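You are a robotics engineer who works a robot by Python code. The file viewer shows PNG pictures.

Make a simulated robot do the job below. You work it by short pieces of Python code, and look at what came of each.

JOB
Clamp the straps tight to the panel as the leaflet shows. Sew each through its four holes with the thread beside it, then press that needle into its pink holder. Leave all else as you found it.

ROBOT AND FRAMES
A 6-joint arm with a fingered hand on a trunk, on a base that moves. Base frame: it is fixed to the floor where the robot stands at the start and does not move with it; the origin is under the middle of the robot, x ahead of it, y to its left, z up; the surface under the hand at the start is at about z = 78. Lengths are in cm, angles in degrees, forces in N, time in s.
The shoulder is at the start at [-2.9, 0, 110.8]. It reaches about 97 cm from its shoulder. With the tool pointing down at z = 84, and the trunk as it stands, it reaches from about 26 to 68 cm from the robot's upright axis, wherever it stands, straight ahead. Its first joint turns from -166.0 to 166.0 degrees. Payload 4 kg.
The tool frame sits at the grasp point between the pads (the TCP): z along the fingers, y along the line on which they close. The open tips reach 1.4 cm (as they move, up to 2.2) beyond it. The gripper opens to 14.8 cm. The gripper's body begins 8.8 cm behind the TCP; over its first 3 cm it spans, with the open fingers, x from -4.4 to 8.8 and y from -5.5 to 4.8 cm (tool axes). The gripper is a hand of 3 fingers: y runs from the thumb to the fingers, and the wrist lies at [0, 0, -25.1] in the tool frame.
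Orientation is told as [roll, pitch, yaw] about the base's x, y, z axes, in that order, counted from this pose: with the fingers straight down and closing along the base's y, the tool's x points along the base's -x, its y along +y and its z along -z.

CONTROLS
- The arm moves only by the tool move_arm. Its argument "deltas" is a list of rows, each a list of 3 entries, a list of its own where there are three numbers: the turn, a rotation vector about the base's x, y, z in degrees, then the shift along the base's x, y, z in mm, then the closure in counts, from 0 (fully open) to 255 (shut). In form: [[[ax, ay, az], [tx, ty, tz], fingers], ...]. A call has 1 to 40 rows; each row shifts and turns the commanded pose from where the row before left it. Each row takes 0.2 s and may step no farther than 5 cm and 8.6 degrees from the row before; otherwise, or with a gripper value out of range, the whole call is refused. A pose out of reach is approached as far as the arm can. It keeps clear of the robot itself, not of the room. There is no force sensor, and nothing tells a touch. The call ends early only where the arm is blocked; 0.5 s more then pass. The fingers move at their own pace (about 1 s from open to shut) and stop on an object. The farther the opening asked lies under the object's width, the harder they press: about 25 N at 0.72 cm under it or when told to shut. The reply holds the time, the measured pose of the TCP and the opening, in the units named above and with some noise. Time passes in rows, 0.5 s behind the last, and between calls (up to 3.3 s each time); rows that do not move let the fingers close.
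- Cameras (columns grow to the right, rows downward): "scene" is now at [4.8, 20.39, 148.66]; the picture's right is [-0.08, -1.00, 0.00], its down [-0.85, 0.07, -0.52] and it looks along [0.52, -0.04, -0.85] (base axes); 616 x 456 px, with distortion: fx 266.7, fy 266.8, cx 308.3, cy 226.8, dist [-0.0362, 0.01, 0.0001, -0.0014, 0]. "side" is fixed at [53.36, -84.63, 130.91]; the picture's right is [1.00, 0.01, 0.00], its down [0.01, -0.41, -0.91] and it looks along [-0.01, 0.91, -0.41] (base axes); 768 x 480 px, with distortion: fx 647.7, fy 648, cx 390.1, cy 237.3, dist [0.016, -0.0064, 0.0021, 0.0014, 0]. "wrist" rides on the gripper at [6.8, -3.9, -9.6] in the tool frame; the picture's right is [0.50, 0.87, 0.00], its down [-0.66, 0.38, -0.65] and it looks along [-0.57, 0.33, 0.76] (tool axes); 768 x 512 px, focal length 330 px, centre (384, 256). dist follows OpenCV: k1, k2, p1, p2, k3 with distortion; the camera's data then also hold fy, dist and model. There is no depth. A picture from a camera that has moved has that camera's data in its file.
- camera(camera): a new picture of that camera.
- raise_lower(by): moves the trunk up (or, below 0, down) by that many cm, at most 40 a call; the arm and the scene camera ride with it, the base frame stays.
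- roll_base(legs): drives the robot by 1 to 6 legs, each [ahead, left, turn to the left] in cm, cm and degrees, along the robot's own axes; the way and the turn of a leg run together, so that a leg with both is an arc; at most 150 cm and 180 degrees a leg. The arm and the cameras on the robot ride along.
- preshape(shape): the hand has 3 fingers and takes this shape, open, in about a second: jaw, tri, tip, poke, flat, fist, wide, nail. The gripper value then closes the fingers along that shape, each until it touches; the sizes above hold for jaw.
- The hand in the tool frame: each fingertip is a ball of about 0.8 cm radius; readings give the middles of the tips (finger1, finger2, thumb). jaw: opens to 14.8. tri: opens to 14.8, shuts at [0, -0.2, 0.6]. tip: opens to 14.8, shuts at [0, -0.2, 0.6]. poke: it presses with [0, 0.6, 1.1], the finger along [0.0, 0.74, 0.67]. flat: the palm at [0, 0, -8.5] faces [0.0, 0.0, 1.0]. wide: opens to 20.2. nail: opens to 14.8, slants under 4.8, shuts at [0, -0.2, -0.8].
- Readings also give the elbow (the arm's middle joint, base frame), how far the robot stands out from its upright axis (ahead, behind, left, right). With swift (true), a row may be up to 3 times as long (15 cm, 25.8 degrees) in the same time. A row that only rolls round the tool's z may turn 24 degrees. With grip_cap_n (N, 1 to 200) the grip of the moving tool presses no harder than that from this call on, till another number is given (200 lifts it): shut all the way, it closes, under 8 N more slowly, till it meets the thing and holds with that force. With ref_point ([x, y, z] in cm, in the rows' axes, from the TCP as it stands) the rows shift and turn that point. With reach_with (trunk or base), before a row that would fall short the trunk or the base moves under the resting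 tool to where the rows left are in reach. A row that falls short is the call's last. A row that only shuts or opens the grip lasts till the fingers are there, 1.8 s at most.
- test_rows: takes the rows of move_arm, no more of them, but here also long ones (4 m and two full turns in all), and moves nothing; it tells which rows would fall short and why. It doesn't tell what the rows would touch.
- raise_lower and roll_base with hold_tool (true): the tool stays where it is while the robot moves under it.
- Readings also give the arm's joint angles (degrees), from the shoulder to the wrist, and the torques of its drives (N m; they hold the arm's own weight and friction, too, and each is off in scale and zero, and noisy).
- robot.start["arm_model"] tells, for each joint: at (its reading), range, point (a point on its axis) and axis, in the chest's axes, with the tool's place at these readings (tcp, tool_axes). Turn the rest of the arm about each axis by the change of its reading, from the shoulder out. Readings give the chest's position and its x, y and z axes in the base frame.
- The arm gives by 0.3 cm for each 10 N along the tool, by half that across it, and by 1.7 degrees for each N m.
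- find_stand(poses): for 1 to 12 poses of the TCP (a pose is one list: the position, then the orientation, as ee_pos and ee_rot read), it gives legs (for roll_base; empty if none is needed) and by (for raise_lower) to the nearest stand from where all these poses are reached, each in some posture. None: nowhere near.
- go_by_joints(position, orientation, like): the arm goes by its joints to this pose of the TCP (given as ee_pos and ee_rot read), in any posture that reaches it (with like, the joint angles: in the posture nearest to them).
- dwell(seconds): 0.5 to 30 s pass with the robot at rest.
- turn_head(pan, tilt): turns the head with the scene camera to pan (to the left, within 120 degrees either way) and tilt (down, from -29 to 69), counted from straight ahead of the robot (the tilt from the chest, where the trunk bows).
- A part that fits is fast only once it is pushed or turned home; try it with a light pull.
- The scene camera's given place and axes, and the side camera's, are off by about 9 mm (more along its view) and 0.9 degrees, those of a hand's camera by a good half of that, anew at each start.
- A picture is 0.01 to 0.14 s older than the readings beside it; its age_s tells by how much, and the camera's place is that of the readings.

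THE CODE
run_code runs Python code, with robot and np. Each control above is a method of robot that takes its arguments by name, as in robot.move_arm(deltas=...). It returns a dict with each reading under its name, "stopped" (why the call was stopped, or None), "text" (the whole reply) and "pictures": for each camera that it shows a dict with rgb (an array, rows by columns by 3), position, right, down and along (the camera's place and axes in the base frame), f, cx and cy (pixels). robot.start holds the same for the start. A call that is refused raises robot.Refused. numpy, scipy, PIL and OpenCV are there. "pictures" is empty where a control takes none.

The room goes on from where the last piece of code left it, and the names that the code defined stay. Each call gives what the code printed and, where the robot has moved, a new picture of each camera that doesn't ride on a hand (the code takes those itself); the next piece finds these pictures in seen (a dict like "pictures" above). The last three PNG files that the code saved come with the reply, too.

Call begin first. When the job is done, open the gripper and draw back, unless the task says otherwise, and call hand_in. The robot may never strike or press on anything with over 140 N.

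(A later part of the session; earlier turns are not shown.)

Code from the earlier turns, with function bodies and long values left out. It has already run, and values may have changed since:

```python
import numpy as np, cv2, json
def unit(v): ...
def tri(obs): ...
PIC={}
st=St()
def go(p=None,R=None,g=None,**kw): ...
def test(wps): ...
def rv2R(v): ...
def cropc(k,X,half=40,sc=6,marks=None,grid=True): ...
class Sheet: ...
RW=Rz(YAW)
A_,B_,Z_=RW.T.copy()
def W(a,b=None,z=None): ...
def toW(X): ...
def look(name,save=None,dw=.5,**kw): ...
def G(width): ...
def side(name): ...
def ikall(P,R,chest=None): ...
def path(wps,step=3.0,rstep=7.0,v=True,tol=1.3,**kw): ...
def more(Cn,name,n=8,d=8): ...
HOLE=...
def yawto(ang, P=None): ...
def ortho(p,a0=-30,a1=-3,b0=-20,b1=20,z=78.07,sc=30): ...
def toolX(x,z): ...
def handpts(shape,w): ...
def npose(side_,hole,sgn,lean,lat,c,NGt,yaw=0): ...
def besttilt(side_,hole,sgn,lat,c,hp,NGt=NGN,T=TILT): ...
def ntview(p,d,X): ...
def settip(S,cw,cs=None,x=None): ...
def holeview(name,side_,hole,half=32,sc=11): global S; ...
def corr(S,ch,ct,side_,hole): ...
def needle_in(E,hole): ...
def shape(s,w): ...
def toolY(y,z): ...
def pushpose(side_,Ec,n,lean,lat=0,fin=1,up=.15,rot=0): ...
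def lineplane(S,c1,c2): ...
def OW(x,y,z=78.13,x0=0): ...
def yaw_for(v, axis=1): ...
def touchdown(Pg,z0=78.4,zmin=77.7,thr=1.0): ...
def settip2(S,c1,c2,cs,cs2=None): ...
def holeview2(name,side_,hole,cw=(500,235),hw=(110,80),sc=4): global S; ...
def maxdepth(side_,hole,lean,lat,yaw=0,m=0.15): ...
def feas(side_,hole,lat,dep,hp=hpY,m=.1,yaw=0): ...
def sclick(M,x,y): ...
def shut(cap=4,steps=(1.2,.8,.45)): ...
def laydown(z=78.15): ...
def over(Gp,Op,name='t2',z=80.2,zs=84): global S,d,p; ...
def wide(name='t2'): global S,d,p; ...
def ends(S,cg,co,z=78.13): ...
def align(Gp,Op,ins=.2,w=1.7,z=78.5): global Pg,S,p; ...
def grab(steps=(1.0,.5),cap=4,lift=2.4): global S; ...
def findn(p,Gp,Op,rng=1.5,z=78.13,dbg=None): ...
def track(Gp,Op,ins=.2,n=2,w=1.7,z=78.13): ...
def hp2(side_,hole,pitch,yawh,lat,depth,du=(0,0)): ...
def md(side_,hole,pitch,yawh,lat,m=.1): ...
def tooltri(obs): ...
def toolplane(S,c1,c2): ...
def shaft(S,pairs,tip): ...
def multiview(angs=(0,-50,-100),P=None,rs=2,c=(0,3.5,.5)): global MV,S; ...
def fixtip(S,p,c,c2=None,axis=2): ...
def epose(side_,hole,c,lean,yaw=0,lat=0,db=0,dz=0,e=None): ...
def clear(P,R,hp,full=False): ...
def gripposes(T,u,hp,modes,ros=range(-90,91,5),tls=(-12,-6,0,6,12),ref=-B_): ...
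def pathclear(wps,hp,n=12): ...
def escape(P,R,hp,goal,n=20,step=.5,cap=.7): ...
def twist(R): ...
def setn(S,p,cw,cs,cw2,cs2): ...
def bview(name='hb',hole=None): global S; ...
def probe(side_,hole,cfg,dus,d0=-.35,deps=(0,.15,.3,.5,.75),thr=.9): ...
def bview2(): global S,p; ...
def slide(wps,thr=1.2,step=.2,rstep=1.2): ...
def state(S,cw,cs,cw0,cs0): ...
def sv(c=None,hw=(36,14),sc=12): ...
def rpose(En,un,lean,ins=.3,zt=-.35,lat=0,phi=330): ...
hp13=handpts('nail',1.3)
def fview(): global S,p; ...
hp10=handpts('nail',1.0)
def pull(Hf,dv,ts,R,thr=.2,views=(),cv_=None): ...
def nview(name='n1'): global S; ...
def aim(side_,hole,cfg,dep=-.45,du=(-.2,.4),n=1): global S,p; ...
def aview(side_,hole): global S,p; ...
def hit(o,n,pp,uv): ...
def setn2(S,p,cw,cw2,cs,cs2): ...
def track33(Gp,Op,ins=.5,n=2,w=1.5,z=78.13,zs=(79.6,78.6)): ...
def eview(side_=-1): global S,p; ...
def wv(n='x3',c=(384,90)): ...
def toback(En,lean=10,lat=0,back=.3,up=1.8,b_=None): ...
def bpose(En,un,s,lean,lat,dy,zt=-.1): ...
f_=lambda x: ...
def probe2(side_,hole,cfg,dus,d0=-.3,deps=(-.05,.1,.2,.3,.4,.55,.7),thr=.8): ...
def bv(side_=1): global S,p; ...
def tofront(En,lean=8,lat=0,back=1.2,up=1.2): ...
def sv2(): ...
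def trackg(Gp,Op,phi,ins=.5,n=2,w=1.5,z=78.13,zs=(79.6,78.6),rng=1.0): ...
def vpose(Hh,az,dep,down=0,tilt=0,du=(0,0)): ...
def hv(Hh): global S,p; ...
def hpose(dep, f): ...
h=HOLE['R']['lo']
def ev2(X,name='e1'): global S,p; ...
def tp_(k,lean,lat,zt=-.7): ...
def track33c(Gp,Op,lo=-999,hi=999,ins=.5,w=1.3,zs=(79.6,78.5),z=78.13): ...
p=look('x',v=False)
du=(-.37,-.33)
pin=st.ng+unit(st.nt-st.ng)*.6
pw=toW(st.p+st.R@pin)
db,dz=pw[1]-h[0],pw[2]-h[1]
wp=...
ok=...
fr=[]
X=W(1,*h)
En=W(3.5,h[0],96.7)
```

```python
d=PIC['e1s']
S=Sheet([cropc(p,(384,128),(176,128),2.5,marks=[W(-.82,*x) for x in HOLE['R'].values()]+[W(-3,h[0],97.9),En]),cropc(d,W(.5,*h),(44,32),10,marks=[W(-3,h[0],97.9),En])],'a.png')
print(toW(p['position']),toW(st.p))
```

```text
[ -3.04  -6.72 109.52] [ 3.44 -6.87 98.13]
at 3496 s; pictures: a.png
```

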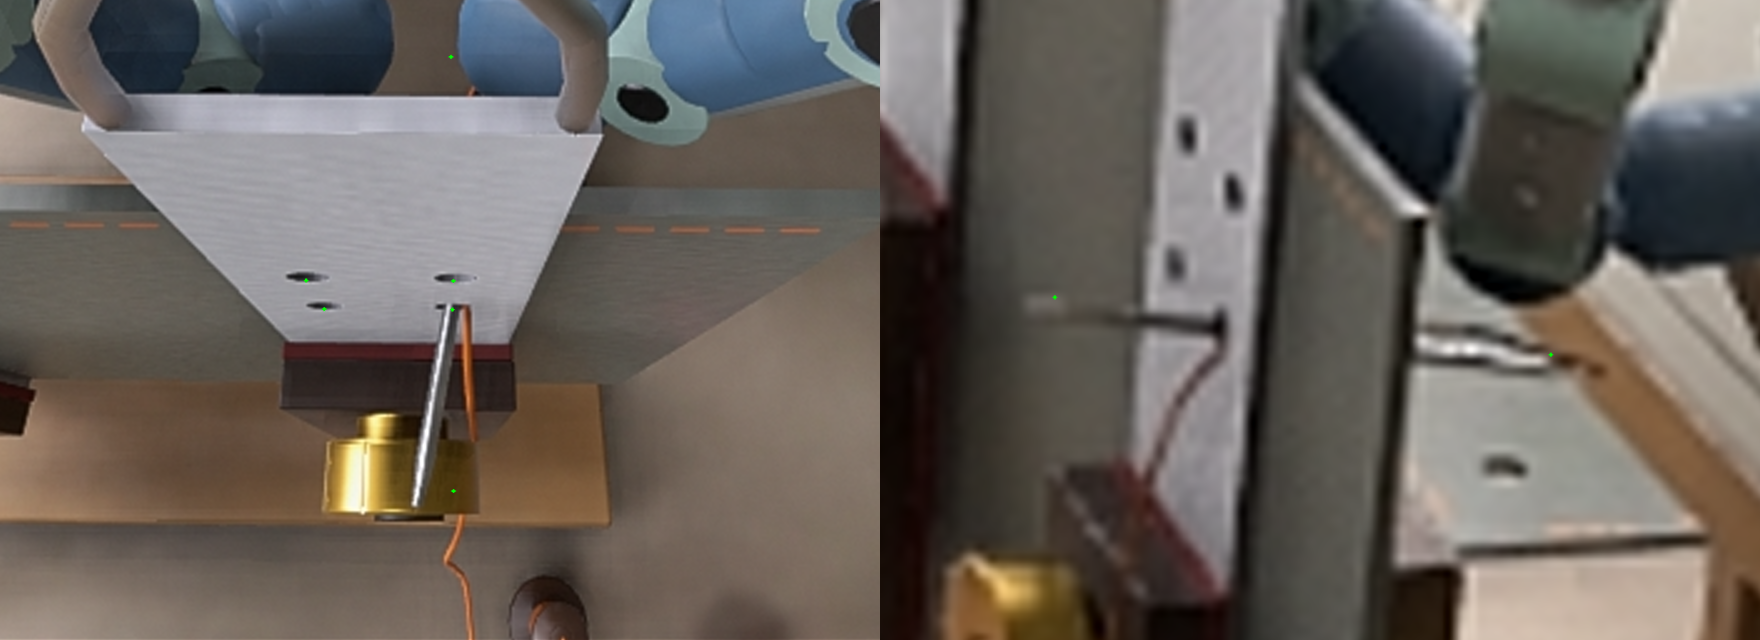

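```python
Tp,e=tri([S(415,505),S(1028,303)]);o,n=lineplane(S,(415,505),(453,308));En=hit(o,n,*S(1603,371));Mo=hit(o,n,*S(1218,327));un=unit(Tp-En)
print(toW(Tp),e,toW(Mo),toW(En),np.linalg.norm(Tp-En),un@RW);off=p['TP']-p['cp'];print(off@RW)
for lean in (0,3,6,10):
    for lat in (0,15):
        P,R=rpose(En,un,lean,ins=.5,zt=-.35,lat=lat);print(lean,lat,clear(P,R,hp13,True)[0::3],clear(P,R,hp10,True)[0::3],toW(P))
```

```text
[-3.16 -6.4  97.62] [array([ 0.1, -0.3]), array([0.1, 0. ])] [-0.87 -6.87 97.36] [ 3.79 -7.82 96.89] 7.129795056915897 [-0.97  0.2   0.1 ]
[-0.17  0.37  0.26]
0 0 (np.float64(-1.06), np.float64(1.63)) (np.float64(-1.06), np.float64(1.72)) [ 3.3  -7.72 96.64]
0 15 (np.float64(-0.57), np.float64(1.41)) (np.float64(-0.57), np.float64(1.5)) [ 3.28 -7.81 96.65]
3 0 (np.float64(-0.54), np.float64(1.32)) (np.float64(-0.57), np.float64(1.41)) [ 3.28 -7.72 96.61]
3 15 (np.float64(-0.25), np.float64(1.11)) (np.float64(-0.21), np.float64(1.21)) [ 3.26 -7.81 96.62]
6 0 (np.float64(-0.41), np.float64(1.02)) (np.float64(-0.45), np.float64(1.11)) [ 3.26 -7.71 96.59]
6 15 (np.float64(-0.07), np.float64(0.83)) (np.float64(-0.01), np.float64(0.93)) [ 3.24 -7.81 96.6 ]
10 0 (np.float64(-0.22), np.float64(0.63)) (np.float64(-0.22), np.float64(0.73)) [ 3.24 -7.71 96.56]
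10 15 (np.float64(0.15), np.float64(0.47)) (np.float64(0.22), np.float64(0.57)) [ 3.21 -7.81 96.58]
at 3496 s; pictures: none, as the robot has not moved
```

```python
Gq=En+un*.95
def rp2(Gq,yawh,lean,lat=0,zt=-.35,side_=1):
    v=rv2R(Z_*np.radians(yawh))@(-A_*side_)
    return rpose(Gq-v*.95,v,lean,ins=.5,zt=zt,lat=lat)
for yh in (0,-3,-6):
  for lean in (6,10,13):
    for lat in (0,10):
        P,R=rp2(Gq,yh,lean,lat);print(yh,lean,lat,clear(P,R,hp13,True)[0::3],clear(P,R,hp10,True)[0::3])
print(clear(st.p,st.R,hp13,True))
```

```text
0 6 0 (np.float64(0.03), np.float64(0.9)) (np.float64(0.03), np.float64(1.0))
0 6 10 (np.float64(-0.11), np.float64(0.88)) (np.float64(-0.11), np.float64(0.98))
0 10 0 (np.float64(0.48), np.float64(0.51)) (np.float64(0.53), np.float64(0.62))
0 10 10 (np.float64(0.48), np.float64(0.49)) (np.float64(0.53), np.float64(0.6))
0 13 0 (np.float64(0.67), np.float64(0.23)) (np.float64(0.71), np.float64(0.34))
0 13 10 (np.float64(0.59), np.float64(0.22)) (np.float64(0.59), np.float64(0.32))
-3 6 0 (np.float64(-0.0), np.float64(0.91)) (np.float64(-0.0), np.float64(1.01))
-3 6 10 (np.float64(-0.02), np.float64(0.87)) (np.float64(-0.02), np.float64(0.96))
-3 10 0 (np.float64(0.52), np.float64(0.52)) (np.float64(0.51), np.float64(0.62))
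-3 10 10 (np.float64(0.51), np.float64(0.48)) (np.float64(0.54), np.float64(0.58))
-3 13 0 (np.float64(0.7), np.float64(0.24)) (np.float64(0.7), np.float64(0.35))
-3 13 10 (np.float64(0.54), np.float64(0.21)) (np.float64(0.54), np.float64(0.31))
-6 6 0 (np.float64(-0.02), np.float64(0.93)) (np.float64(-0.02), np.float64(1.03))
-6 6 10 (np.float64(0.05), np.float64(0.86)) (np.float64(0.08), np.float64(0.96))
-6 10 0 (np.float64(0.26), np.float64(0.54)) (np.float64(0.26), np.float64(0.65))
-6 10 10 (np.float64(0.33), np.float64(0.49)) (np.float64(0.37), np.float64(0.59))
-6 13 0 (np.float64(0.44), np.float64(0.27)) (np.float64(0.45), np.float64(0.37))
-6 13 10 (np.float64(0.49), np.float64(0.22)) (np.float64(0.49), np.float64(0.32))
(np.float64(0.93), array([ 3.65,  2.11, -2.22,  0.8 ]), array([ -0.2 ,   0.1 ,  -8.27,  -3.67,  85.  , 100.4 ]), np.float64(1.1), array([-4.82,  2.78, -4.02,  0.92]))
at 3496 s; pictures: none, as the robot has not moved
```

```python
P,R=rp2(Gq+A_*.12+B_*.05,-3,10,0,zt=-.42);P=P-off;print(pathclear([(P+Z_*1.5+A_*.1+off,R),(P+off,R)],hp13))
path([(P+Z_*1.5+A_*.1,R),(P,R)],step=.5,rstep=3,v=False);ev2(En);S1=S.items
shut(5,(.5,));ev2(En);S=Sheet(S1+S.items,'a.png',2)
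```

```text
[np.float64(0.86), np.float64(0.39)]
nloc 3 off [-0.09  0.37  0.26]
0.02 [[0.71, 0.48, -0.59], [-0.76, 0.51, -0.54], [0.05, -0.58, -0.54]]
nloc 3 off [-0.09  0.37  0.26]
at 3506 s; pictures: scene, side, a.png
```

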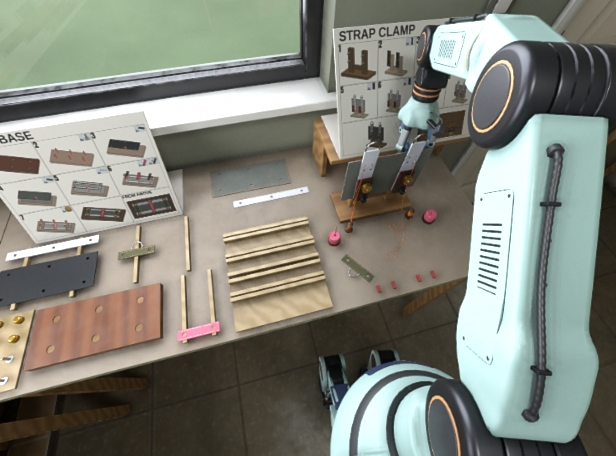

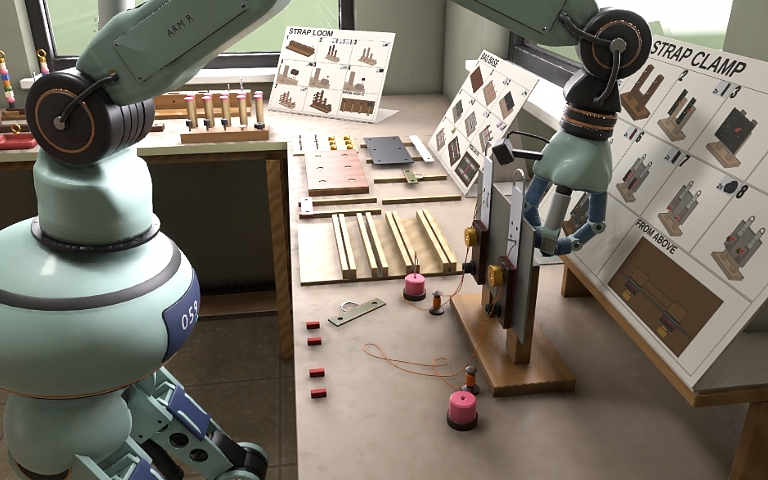

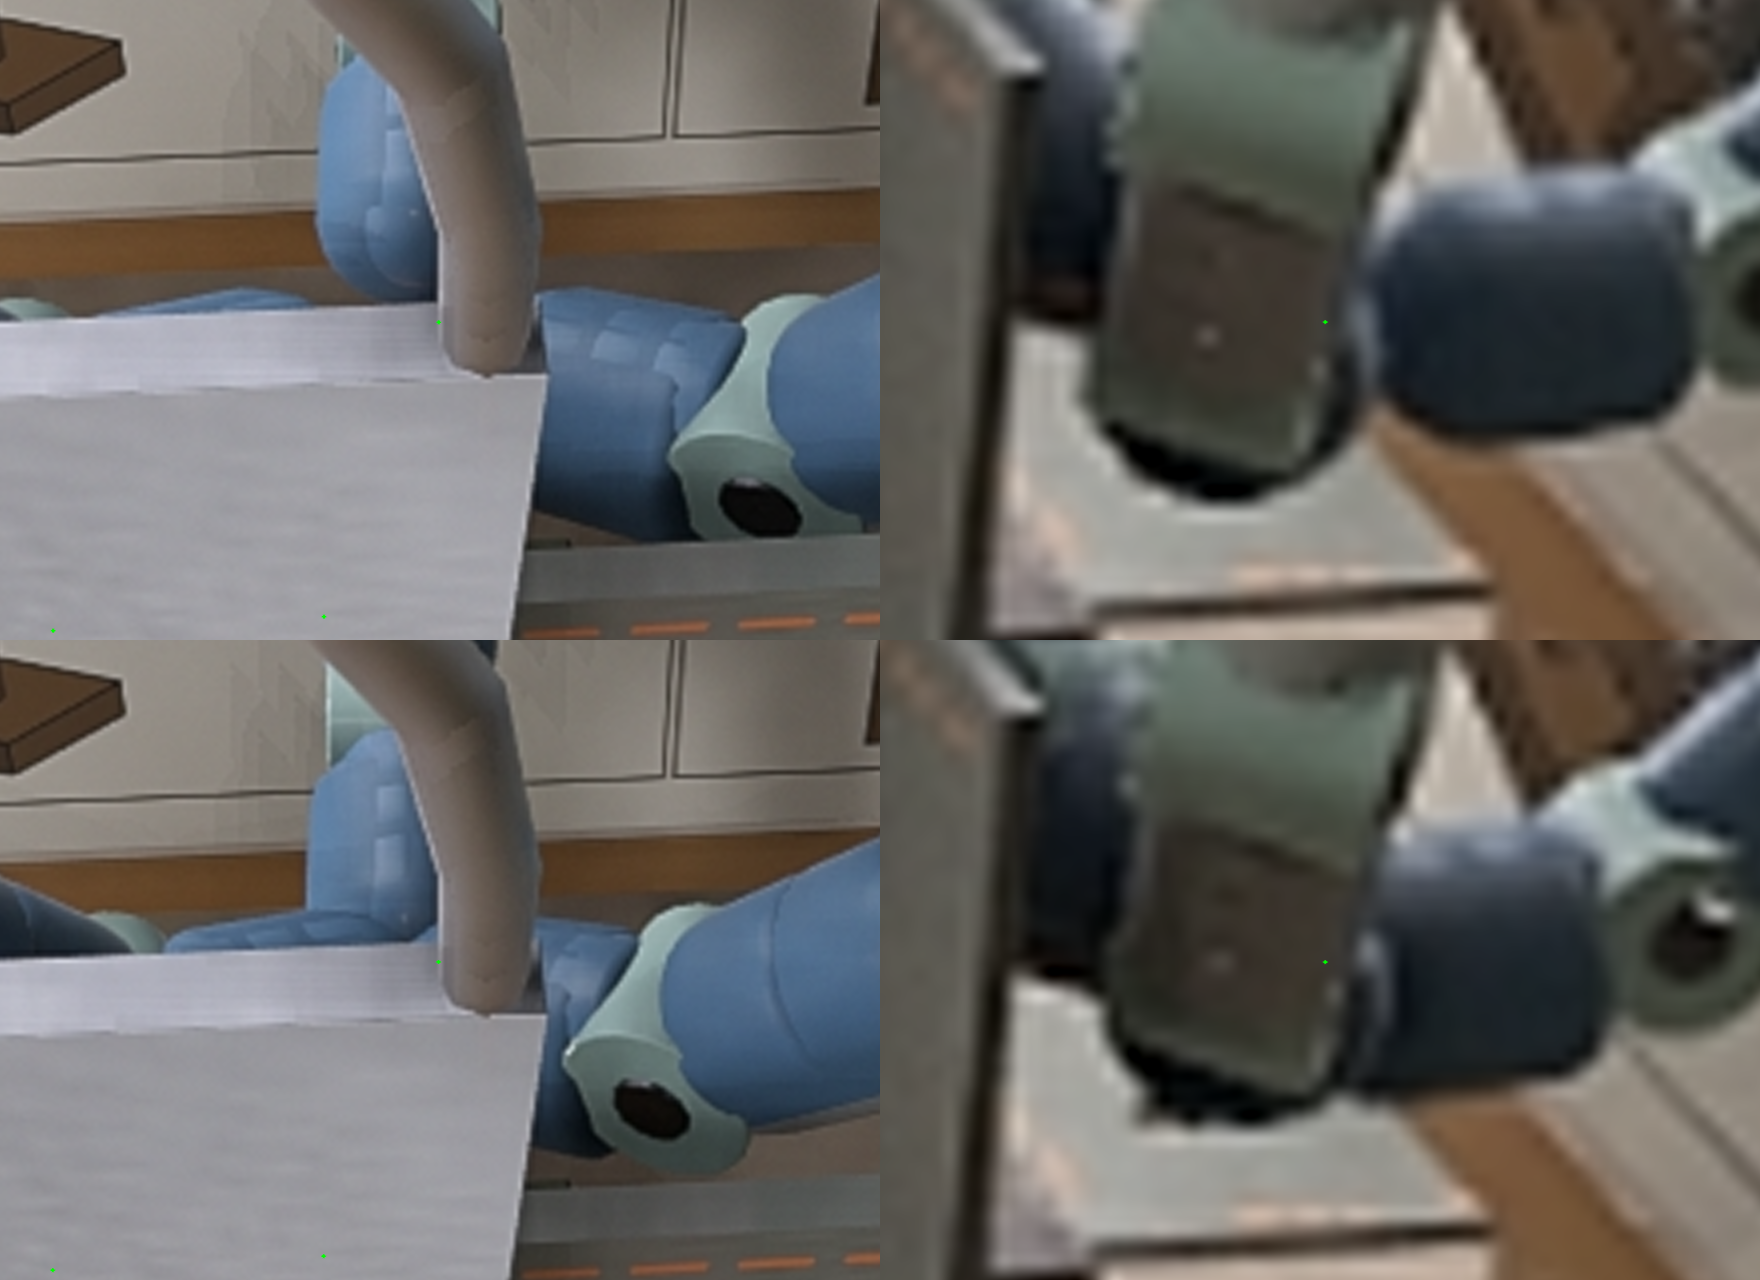

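```python
def fv(name='f1'):
    global S,p
    p=look(name,v=False);d=side(name+'s')
    S=Sheet([cropc(p,(384,128),(176,128),2.5,marks=[W(-.82,*x) for x in HOLE['R'].values()]),cropc(d,W(1.5,*h),(55,40),8)],'a.png');print(p['nloc'],(p['TP']-p['cp'])@RW,st.last['fingertips'])
fv();S1=S.items
slide([(st.p+B_*.65+Z_*.6+A_*.4,st.R)],thr=2);fv();S=Sheet(S1+S.items,'a.png',2)
```

```text
3 [-0.09  0.38  0.26] [[0.54, 0.47, -0.65], [-0.7, 0.37, -0.49], [0.09, -0.69, -0.55]]
F6 [-0.1, -0.2, -0.3]
0 [-0.2   0.28  0.15] [[0.54, 0.47, -0.65], [-0.7, 0.37, -0.49], [0.09, -0.69, -0.55]]
at 3514 s; pictures: scene, side, a.png
```

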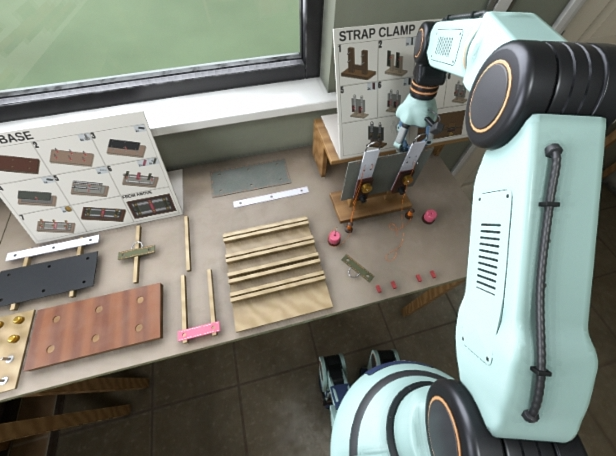

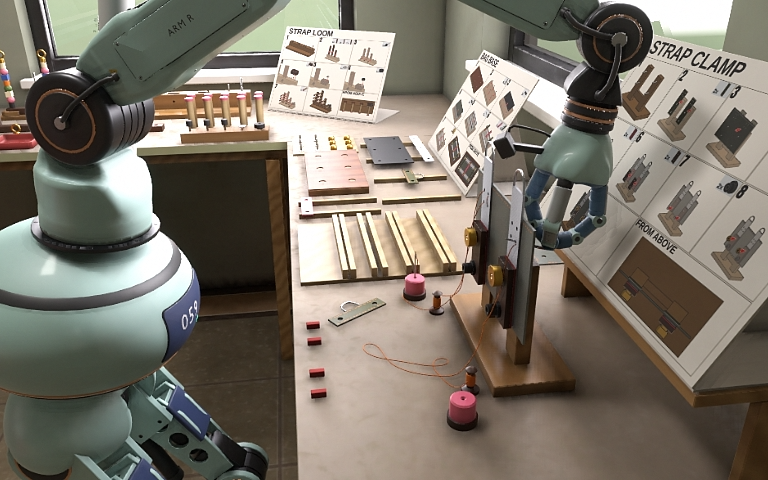

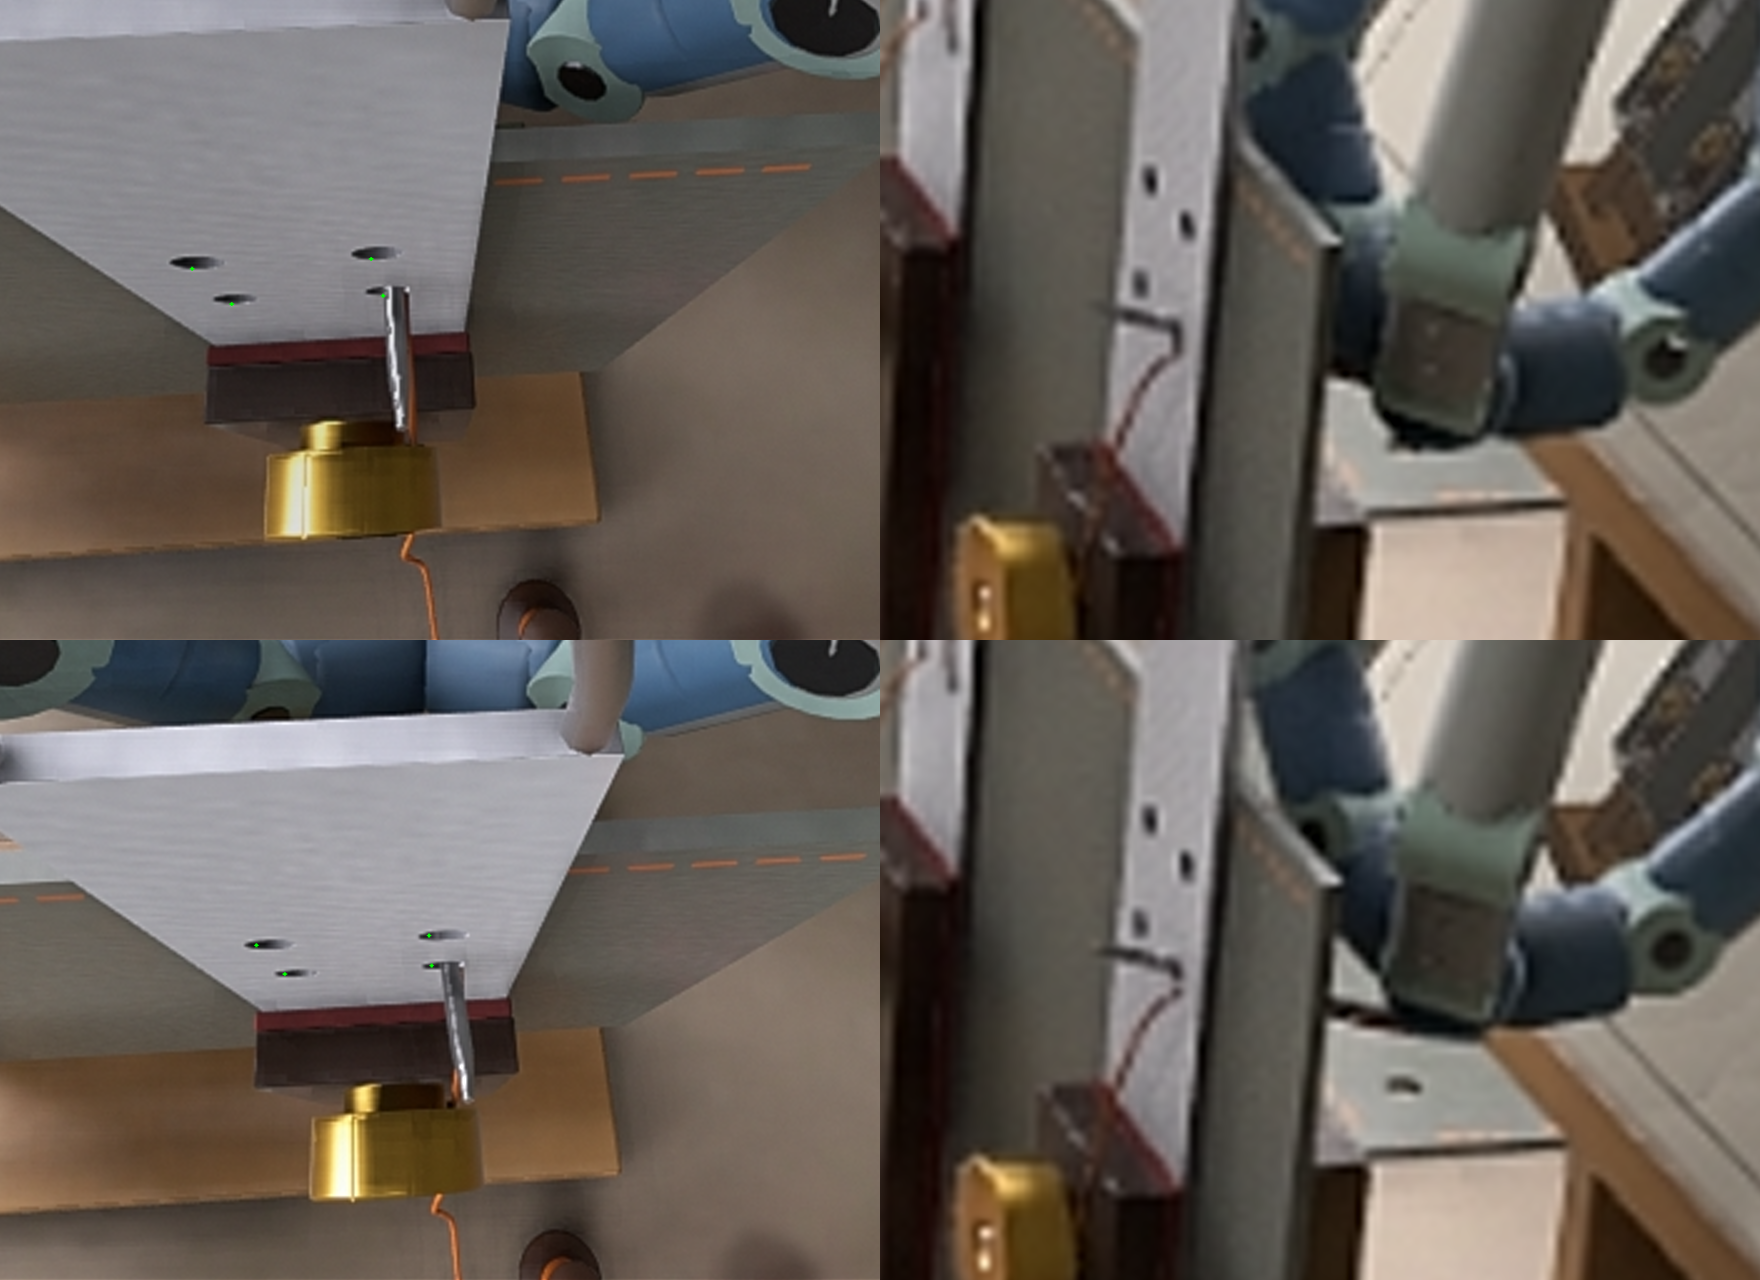

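```python
Tp,e=tri([S(468,1100),S(1098,949)]);o,n=lineplane(S,(468,1100),(452,965));Mo=hit(o,n,*S(1178,968));B1=hit(o,n,*S(1345,1012));B2=hit(o,n,*S(1420,1032))
print(toW(Tp),e,toW(Mo),toW(B1),toW(B2));un=unit(Tp-B1);En=Tp-un*7.15;print(toW(En),un@RW)
res=[]
for s_ in (.8,.95):
 for lean in (-12,-9,-6,-3,0,3,6):
  for lat in (-30,-20,0,10,20,27,35):
    for dy in (-15,-8,0,8,15):
        P,R=bpose(En,un,s_,lean,lat,dy,zt=-.3);res.append((round(clear(P,R,hp10),2),s_,lean,lat,dy))
res.sort(reverse=True)
for r_ in res[:25]:print(r_)
```

```text
[-2.28 -7.21 98.01] [array([-0.2,  1. ]), array([-0.2, -0. ])] [-0.91 -7.12 97.57] [ 1.92 -6.98 96.57] [ 3.22 -6.91 96.1 ]
[ 4.47 -6.84 95.69] [-0.94 -0.05  0.33]
(np.float64(0.47), 0.95, -3, -30, 0)
(np.float64(0.45), 0.8, -3, -30, 0)
(np.float64(0.38), 0.8, -6, -30, 0)
(np.float64(0.3), 0.95, 0, -30, 0)
(np.float64(0.3), 0.8, -3, -30, -8)
(np.float64(0.29), 0.95, 0, -20, 0)
(np.float64(0.28), 0.8, 0, -20, 0)
(np.float64(0.26), 0.95, -6, -30, 0)
(np.float64(0.25), 0.95, 3, -30, 8)
(np.float64(0.23), 0.95, 0, -20, -8)
(np.float64(0.23), 0.95, -3, -30, -8)
(np.float64(0.22), 0.95, 3, 27, -8)
(np.float64(0.2), 0.8, 0, -20, -8)
(np.float64(0.19), 0.8, 0, 27, 0)
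(np.float64(0.18), 0.8, -9, -30, 0)
(np.float64(0.17), 0.8, 3, 10, -8)
(np.float64(0.16), 0.8, 3, 20, -8)
(np.float64(0.16), 0.8, 3, -20, 8)
(np.float64(0.15), 0.95, 3, 20, -8)
(np.float64(0.15), 0.95, 0, -30, -8)
(np.float64(0.15), 0.8, 0, -30, 0)
(np.float64(0.14), 0.8, 0, -30, 8)
(np.float64(0.14), 0.8, -6, -30, -8)
(np.float64(0.13), 0.95, 3, -20, 8)
(np.float64(0.13), 0.8, 3, 27, -8)
at 3514 s; pictures: none, as the robot has not moved
```

```python
P,R=bpose(En,un,.9,-3,-30,0,zt=-.35);print(clear(P,R,hp10,True),ikall(P,R))
Pm,Rm=bpose(En,un,.9,6,-25,0,zt=-.35)
wp=[(st.p+Z_*1.5+A_*.2,st.R),(Pm-Rm[:,2]*3+A_*.6,Rm),(P-R[:,2]*1.6+A_*.2,R)];print(pathclear(wp+[(P,R)],hp10),test(wp))
```

```text
(np.float64(0.5), array([ 4.73,  2.73, -4.02,  0.92]), array([ -0.52,  -0.2 , -11.5 ,  11.5 ,  84.  , 101.  ]), np.float64(0.53), array([-4.73,  2.73, -4.02,  0.92])) [array([  21.24,   45.29,    0.  ,   64.47,   30.81,   78.26, -101.01]), array([  21.24,   45.28,    0.  ,   64.47, -149.2 ,  -78.27,   78.99])]
[np.float64(0.17), np.float64(0.23), np.float64(0.23), np.float64(0.5)] every row is in reach
fingertips at the last pose, as now bent (base frame): [[72.4, -10.7, 98.1], [73.6, -11.1, 97.9], [72.5, -11.8, 97.5]]
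at 3516 s; pictures: scene, side
```

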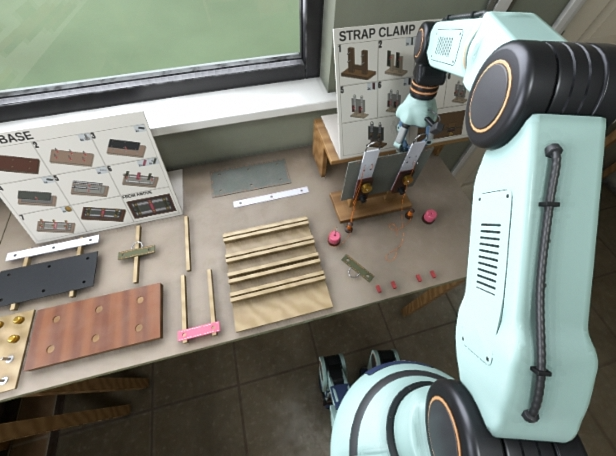

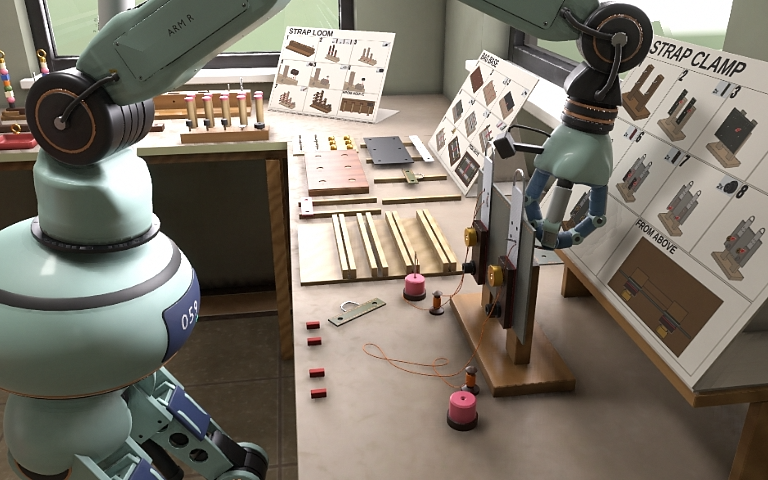

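```python
wp=[(st.p+Z_*1.5+A_*.1,st.R),(Pm-Rm[:,2]*3+A_*.4,Rm),(P-R[:,2]*1.6+A_*.3,R,G(1.05))]
path(wp,step=1,rstep=5,v=False)
def gv(name='g1'):
    global S,p
    p=look(name,v=False);d=side(name+'s');mk=[En,En+un*.9,En+un*2,En+un*7.15]
    S=Sheet([cropc(p,(384,160),(176,128),2.5,marks=[W(-.82,*x) for x in HOLE['R'].values()]+mk),cropc(d,W(1.5,*h),(55,40),8,marks=mk)],'a.png');print(p['nloc'],(p['TP']-p['cp'])@RW,st.last['fingertips'])
gv()
```

```text
9 [-0.18  0.43  0.26] [[1.09, 0.7, -0.65], [-1.09, 0.58, -0.78], [0.03, -1.29, -0.84]]
at 3522 s; pictures: scene, side, a.png
```

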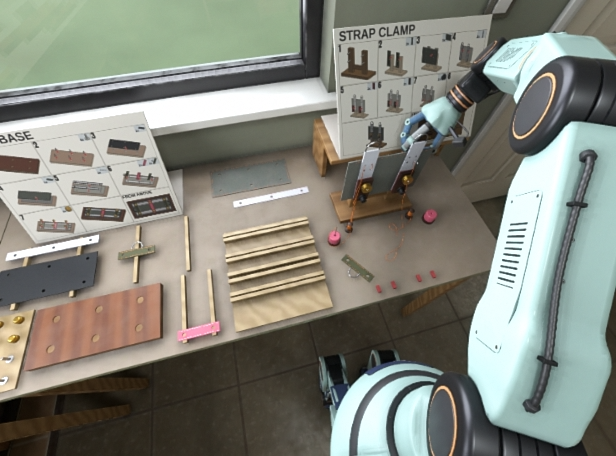

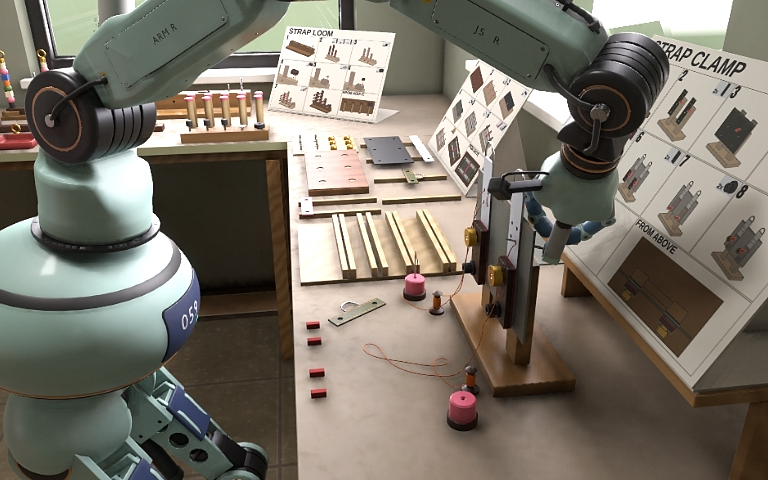

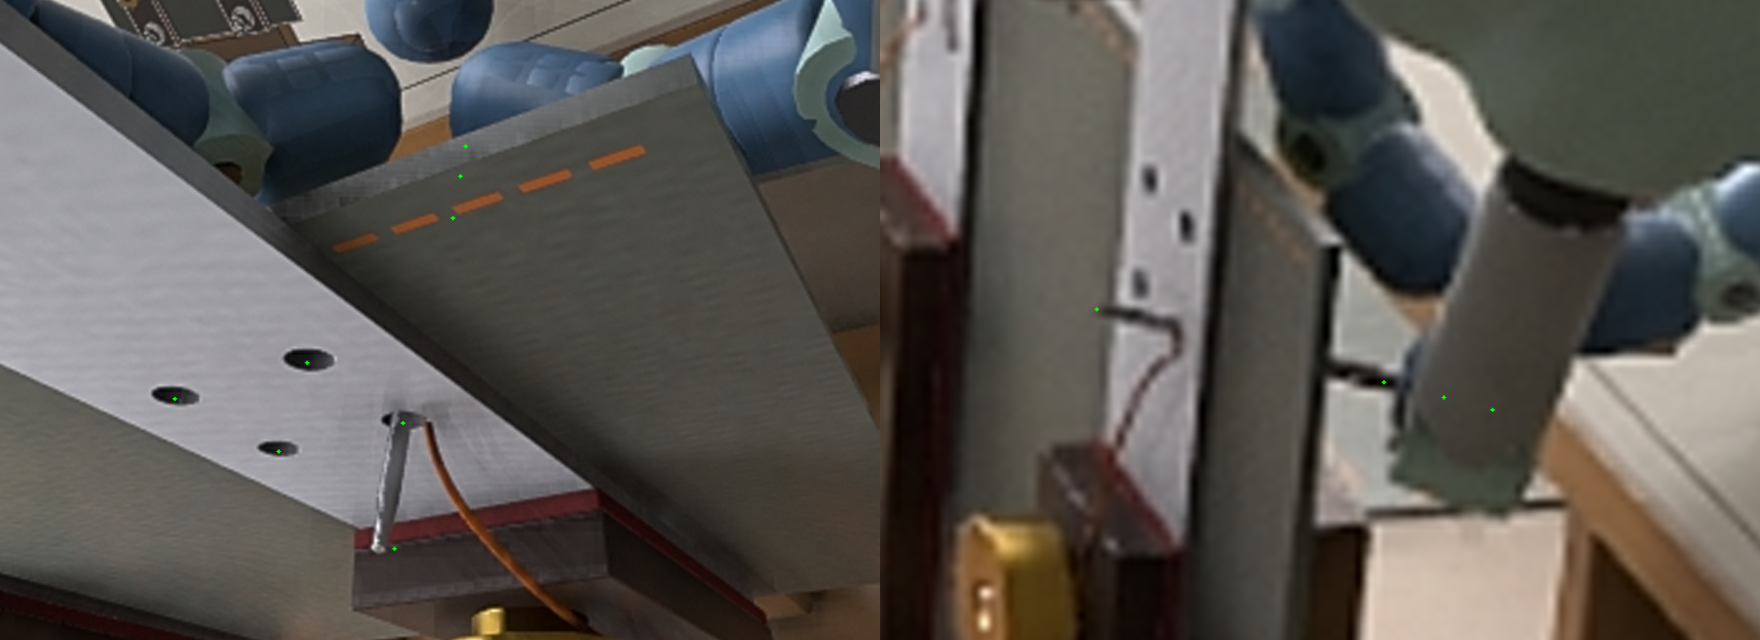

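```python
Tp,e=tri([S(378,550),S(1097,309)]);o,n=lineplane(S,(378,550),(401,415));B1=hit(o,n,*S(1345,371));B2=hit(o,n,*S(1390,383))
print(toW(Tp),e,toW(B1),toW(B2));un=unit(Tp-B2);En=Tp-un*7.15;print(toW(En),un@RW)
off=p['TP']-p['cp']
P,R=bpose(En,un,.95,-3,-30,0,zt=-.45);print(clear(P,R,hp10,True))
path([(P-R[:,2]*1.4+A_*.15-off,R)],step=.5,v=False)
ok=slide([(P-off,R)],thr=1.5);gv();S1=S.items
```

```text
[-2.2  -6.94 97.89] [array([-0.3,  1.4]), array([-0.2,  0. ])] [ 2.1  -6.56 96.38] [ 2.9  -6.47 96.08]
[ 4.51 -6.32 95.5 ] [-0.94 -0.09  0.33]
(np.float64(0.34), array([ 0.  , -2.34, -1.09,  0.8 ]), array([ 0.1 ,  2.3 , -8.  , -4.  , 79.  , 94.45]), np.float64(0.41), array([-4.73,  2.73, -4.02,  0.92]))
F6 [-0.6, -0.2, -0.4, -0.3]
3 [-0.15  0.38  0.29] [[1.09, 0.7, -0.65], [-1.09, 0.58, -0.78], [0.03, -1.29, -0.84]]
at 3526 s; pictures: scene, side, a.png
```

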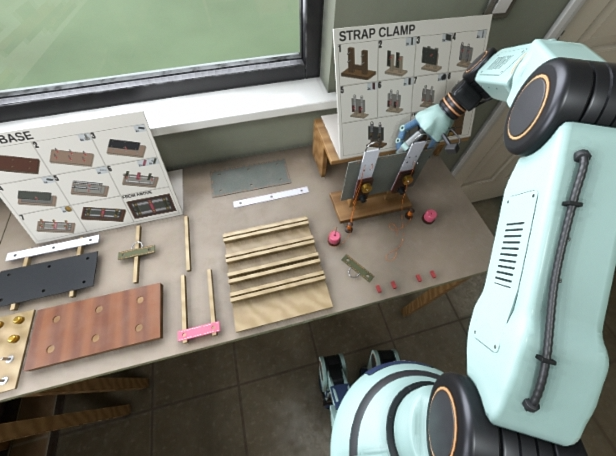

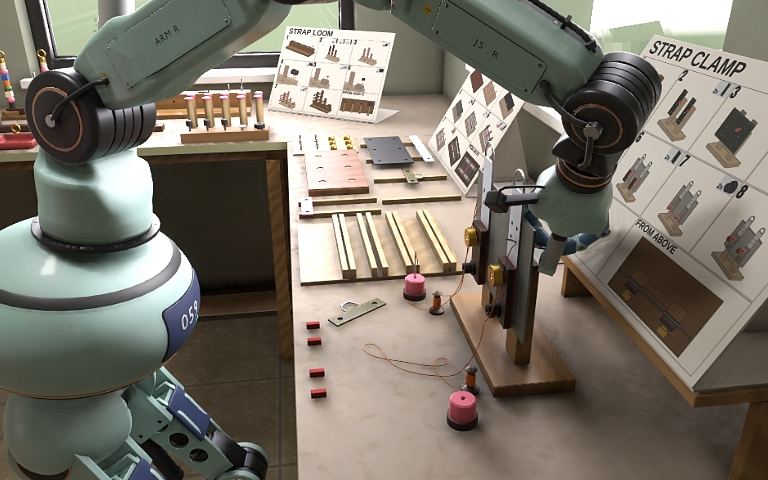

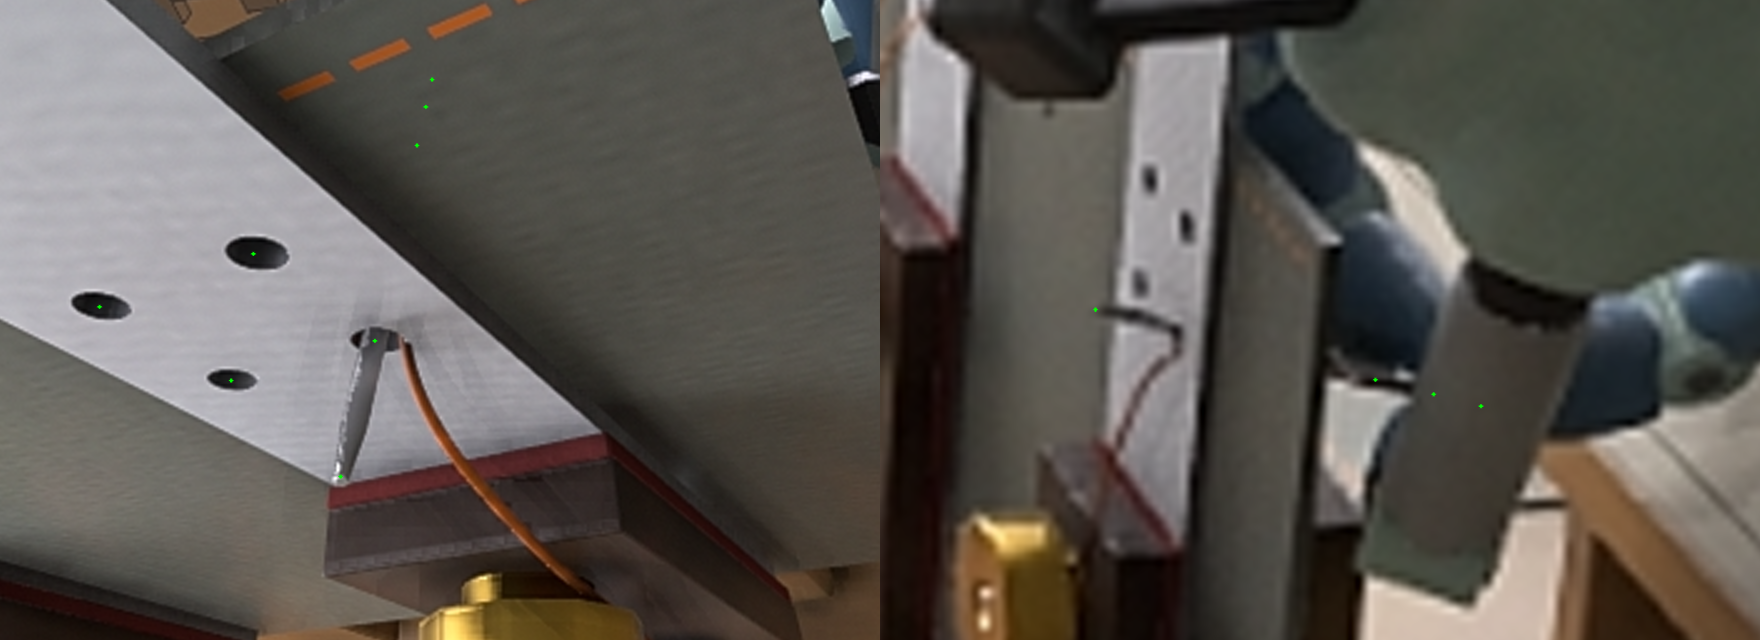

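```python
shut(5,(.5,));gv();S1=S.items
ok=slide([(st.p+Z_*.7+A_*.1,st.R)],thr=1.5);gv();S=Sheet(S1+S.items,'a.png',2)
```

```text
0.54 [[0.7, 0.55, -0.93], [-0.8, 0.38, -0.87], [0.02, -0.96, -0.93]]
3 [-0.12  0.37  0.29] [[0.71, 0.42, -0.93], [-0.8, 0.38, -0.87], [0.02, -0.96, -0.93]]
F6 [-0.8, -0.5]
2 [-0.19  0.31  0.23] [[0.75, 0.48, -0.88], [-0.64, 0.38, -0.85], [0.04, -0.77, -0.86]]
at 3533 s; pictures: scene, side, a.png
```

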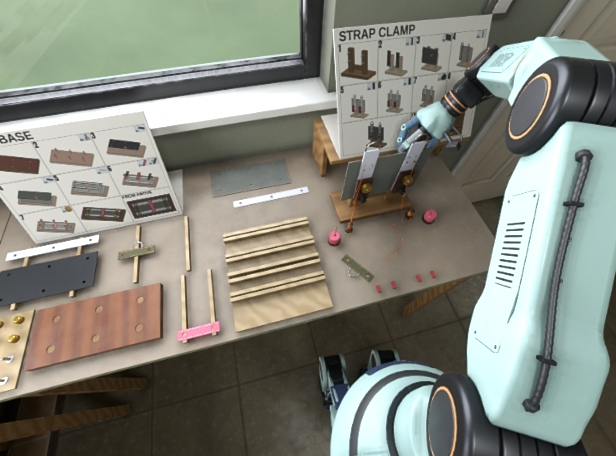

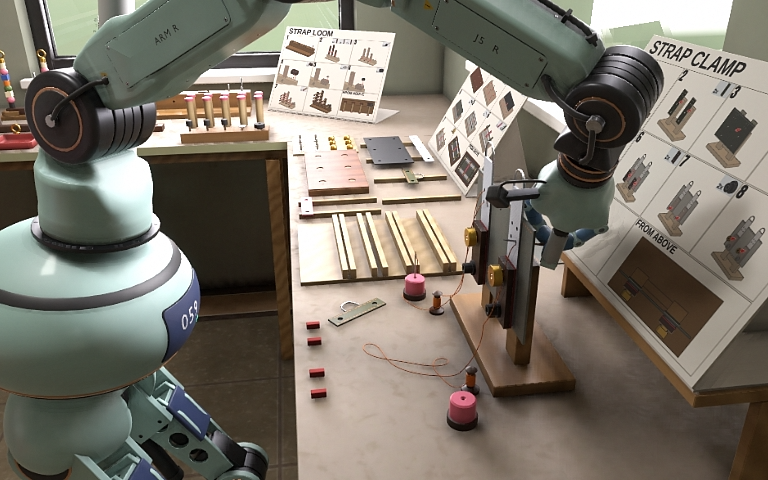

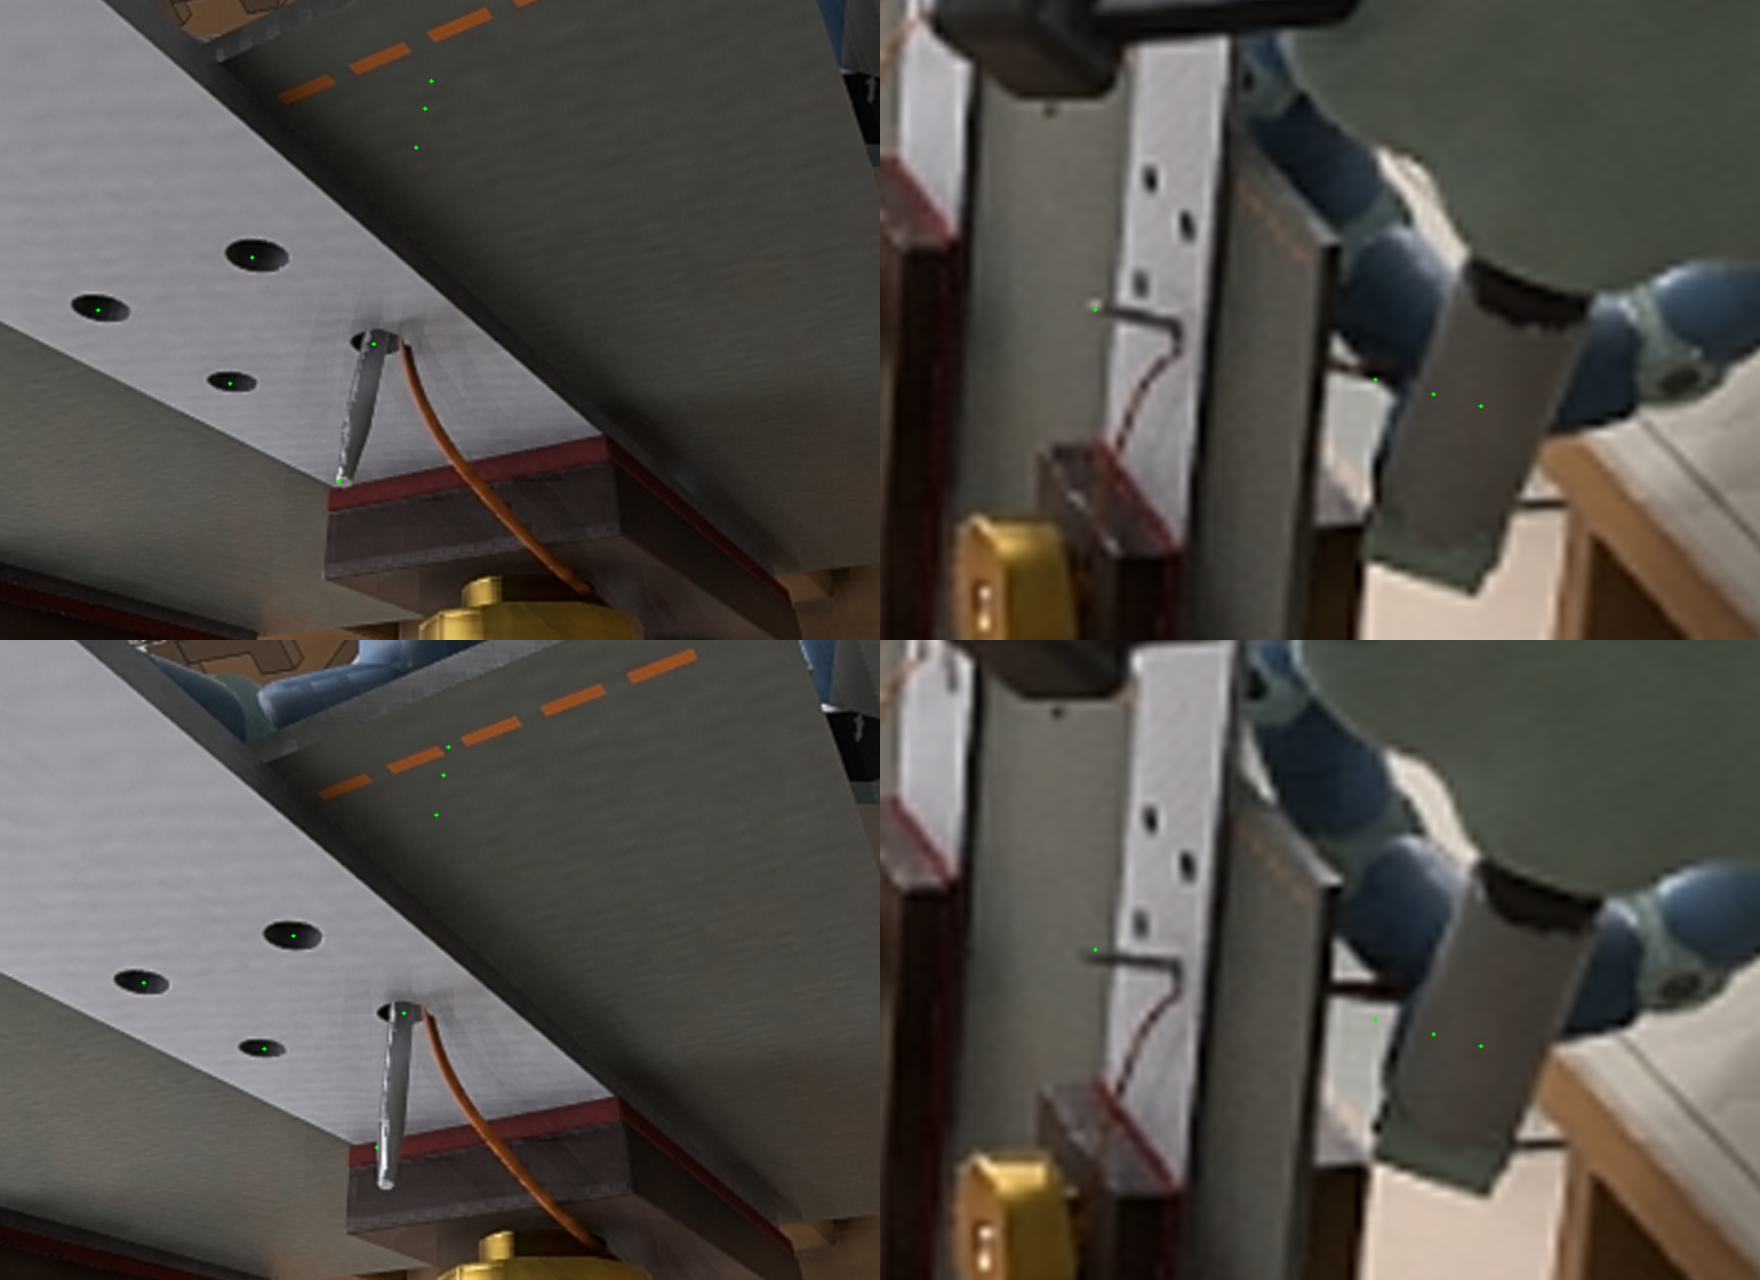

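```python
setn2(S,p,(386,1186),(402,1010),(1082,957),(1380,991))
off=p['TP']-p['cp'];pin=st.ng+unit(st.nt-st.ng)*.95;print('pin',pin,toW(p['TP']+p['TR']@pin))
for dep in (2.5,1.9,1.2,.6,0,-.5):
    print(dep,[(pt,lat,round(float(clear(*hp2(1,h,pt,0,lat,dep),hp10)),2)) for pt in (-8,0,6,12,16) for lat in (-30,-15,0)])
```

```text
lead [ 5.84 -3.05 -2.15] [-2.49 -7.01 97.81] held [-0.26  0.14 -0.2 ] pitch up 15.8 dir -27.6
pin [ 0.55 -0.28 -0.46] [ 3.55 -6.5  96.5 ]
2.5 [(-8, -30, 0.65), (-8, -15, -0.91), (-8, 0, -1.3), (0, -30, -0.37), (0, -15, -0.91), (0, 0, -0.88), (6, -30, -0.92), (6, -15, -1.11), (6, 0, -0.71), (12, -30, -0.92), (12, -15, -0.92), (12, 0, -0.71), (16, -30, -0.92), (16, -15, -0.66), (16, 0, -0.92)]
1.9 [(-8, -30, 0.66), (-8, -15, -0.32), (-8, 0, -0.74), (0, -30, 0.23), (0, -15, -1.29), (0, 0, -1.3), (6, -30, -0.63), (6, -15, -1.29), (6, 0, -0.7), (12, -30, -0.92), (12, -15, -0.92), (12, 0, -0.56), (16, -30, -0.92), (16, -15, -0.92), (16, 0, -0.45)]
1.2 [(-8, -30, 0.01), (-8, -15, 0.17), (-8, 0, -0.05), (0, -30, 0.72), (0, -15, -0.82), (0, 0, -1.21), (6, -30, 0.07), (6, -15, -1.27), (6, 0, -1.29), (12, -30, -0.78), (12, -15, -1.3), (12, 0, -0.65), (16, -30, -0.92), (16, -15, -0.92), (16, 0, -0.56)]
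0.6 [(-8, -30, -0.55), (-8, -15, -0.39), (-8, 0, -0.35), (0, -30, 0.52), (0, -15, -0.22), (0, 0, -0.61), (6, -30, 0.56), (6, -15, -1.12), (6, 0, -1.3), (12, -30, -0.21), (12, -15, -0.98), (12, 0, -0.99), (16, -30, -0.75), (16, -15, -1.21), (16, 0, -0.58)]
0 [(-8, -30, -0.92), (-8, -15, -0.92), (-8, 0, -0.91), (0, -30, -0.0), (0, -15, 0.07), (0, 0, -0.07), (6, -30, 0.72), (6, -15, -0.53), (6, 0, -0.9), (12, -30, 0.37), (12, -15, -1.23), (12, 0, -1.3), (16, -30, -0.22), (16, -15, -0.98), (16, 0, -0.98)]
-0.5 [(-8, -30, -0.92), (-8, -15, -0.92), (-8, 0, -0.92), (0, -30, -0.44), (0, -15, -0.36), (0, 0, -0.35), (6, -30, 0.31), (6, -15, -0.03), (6, 0, -0.4), (12, -30, 0.74), (12, -15, -0.95), (12, 0, -1.29), (16, -30, 0.27), (16, -15, -1.23), (16, 0, -1.3)]
at 3533 s; pictures: none, as the robot has not moved
```

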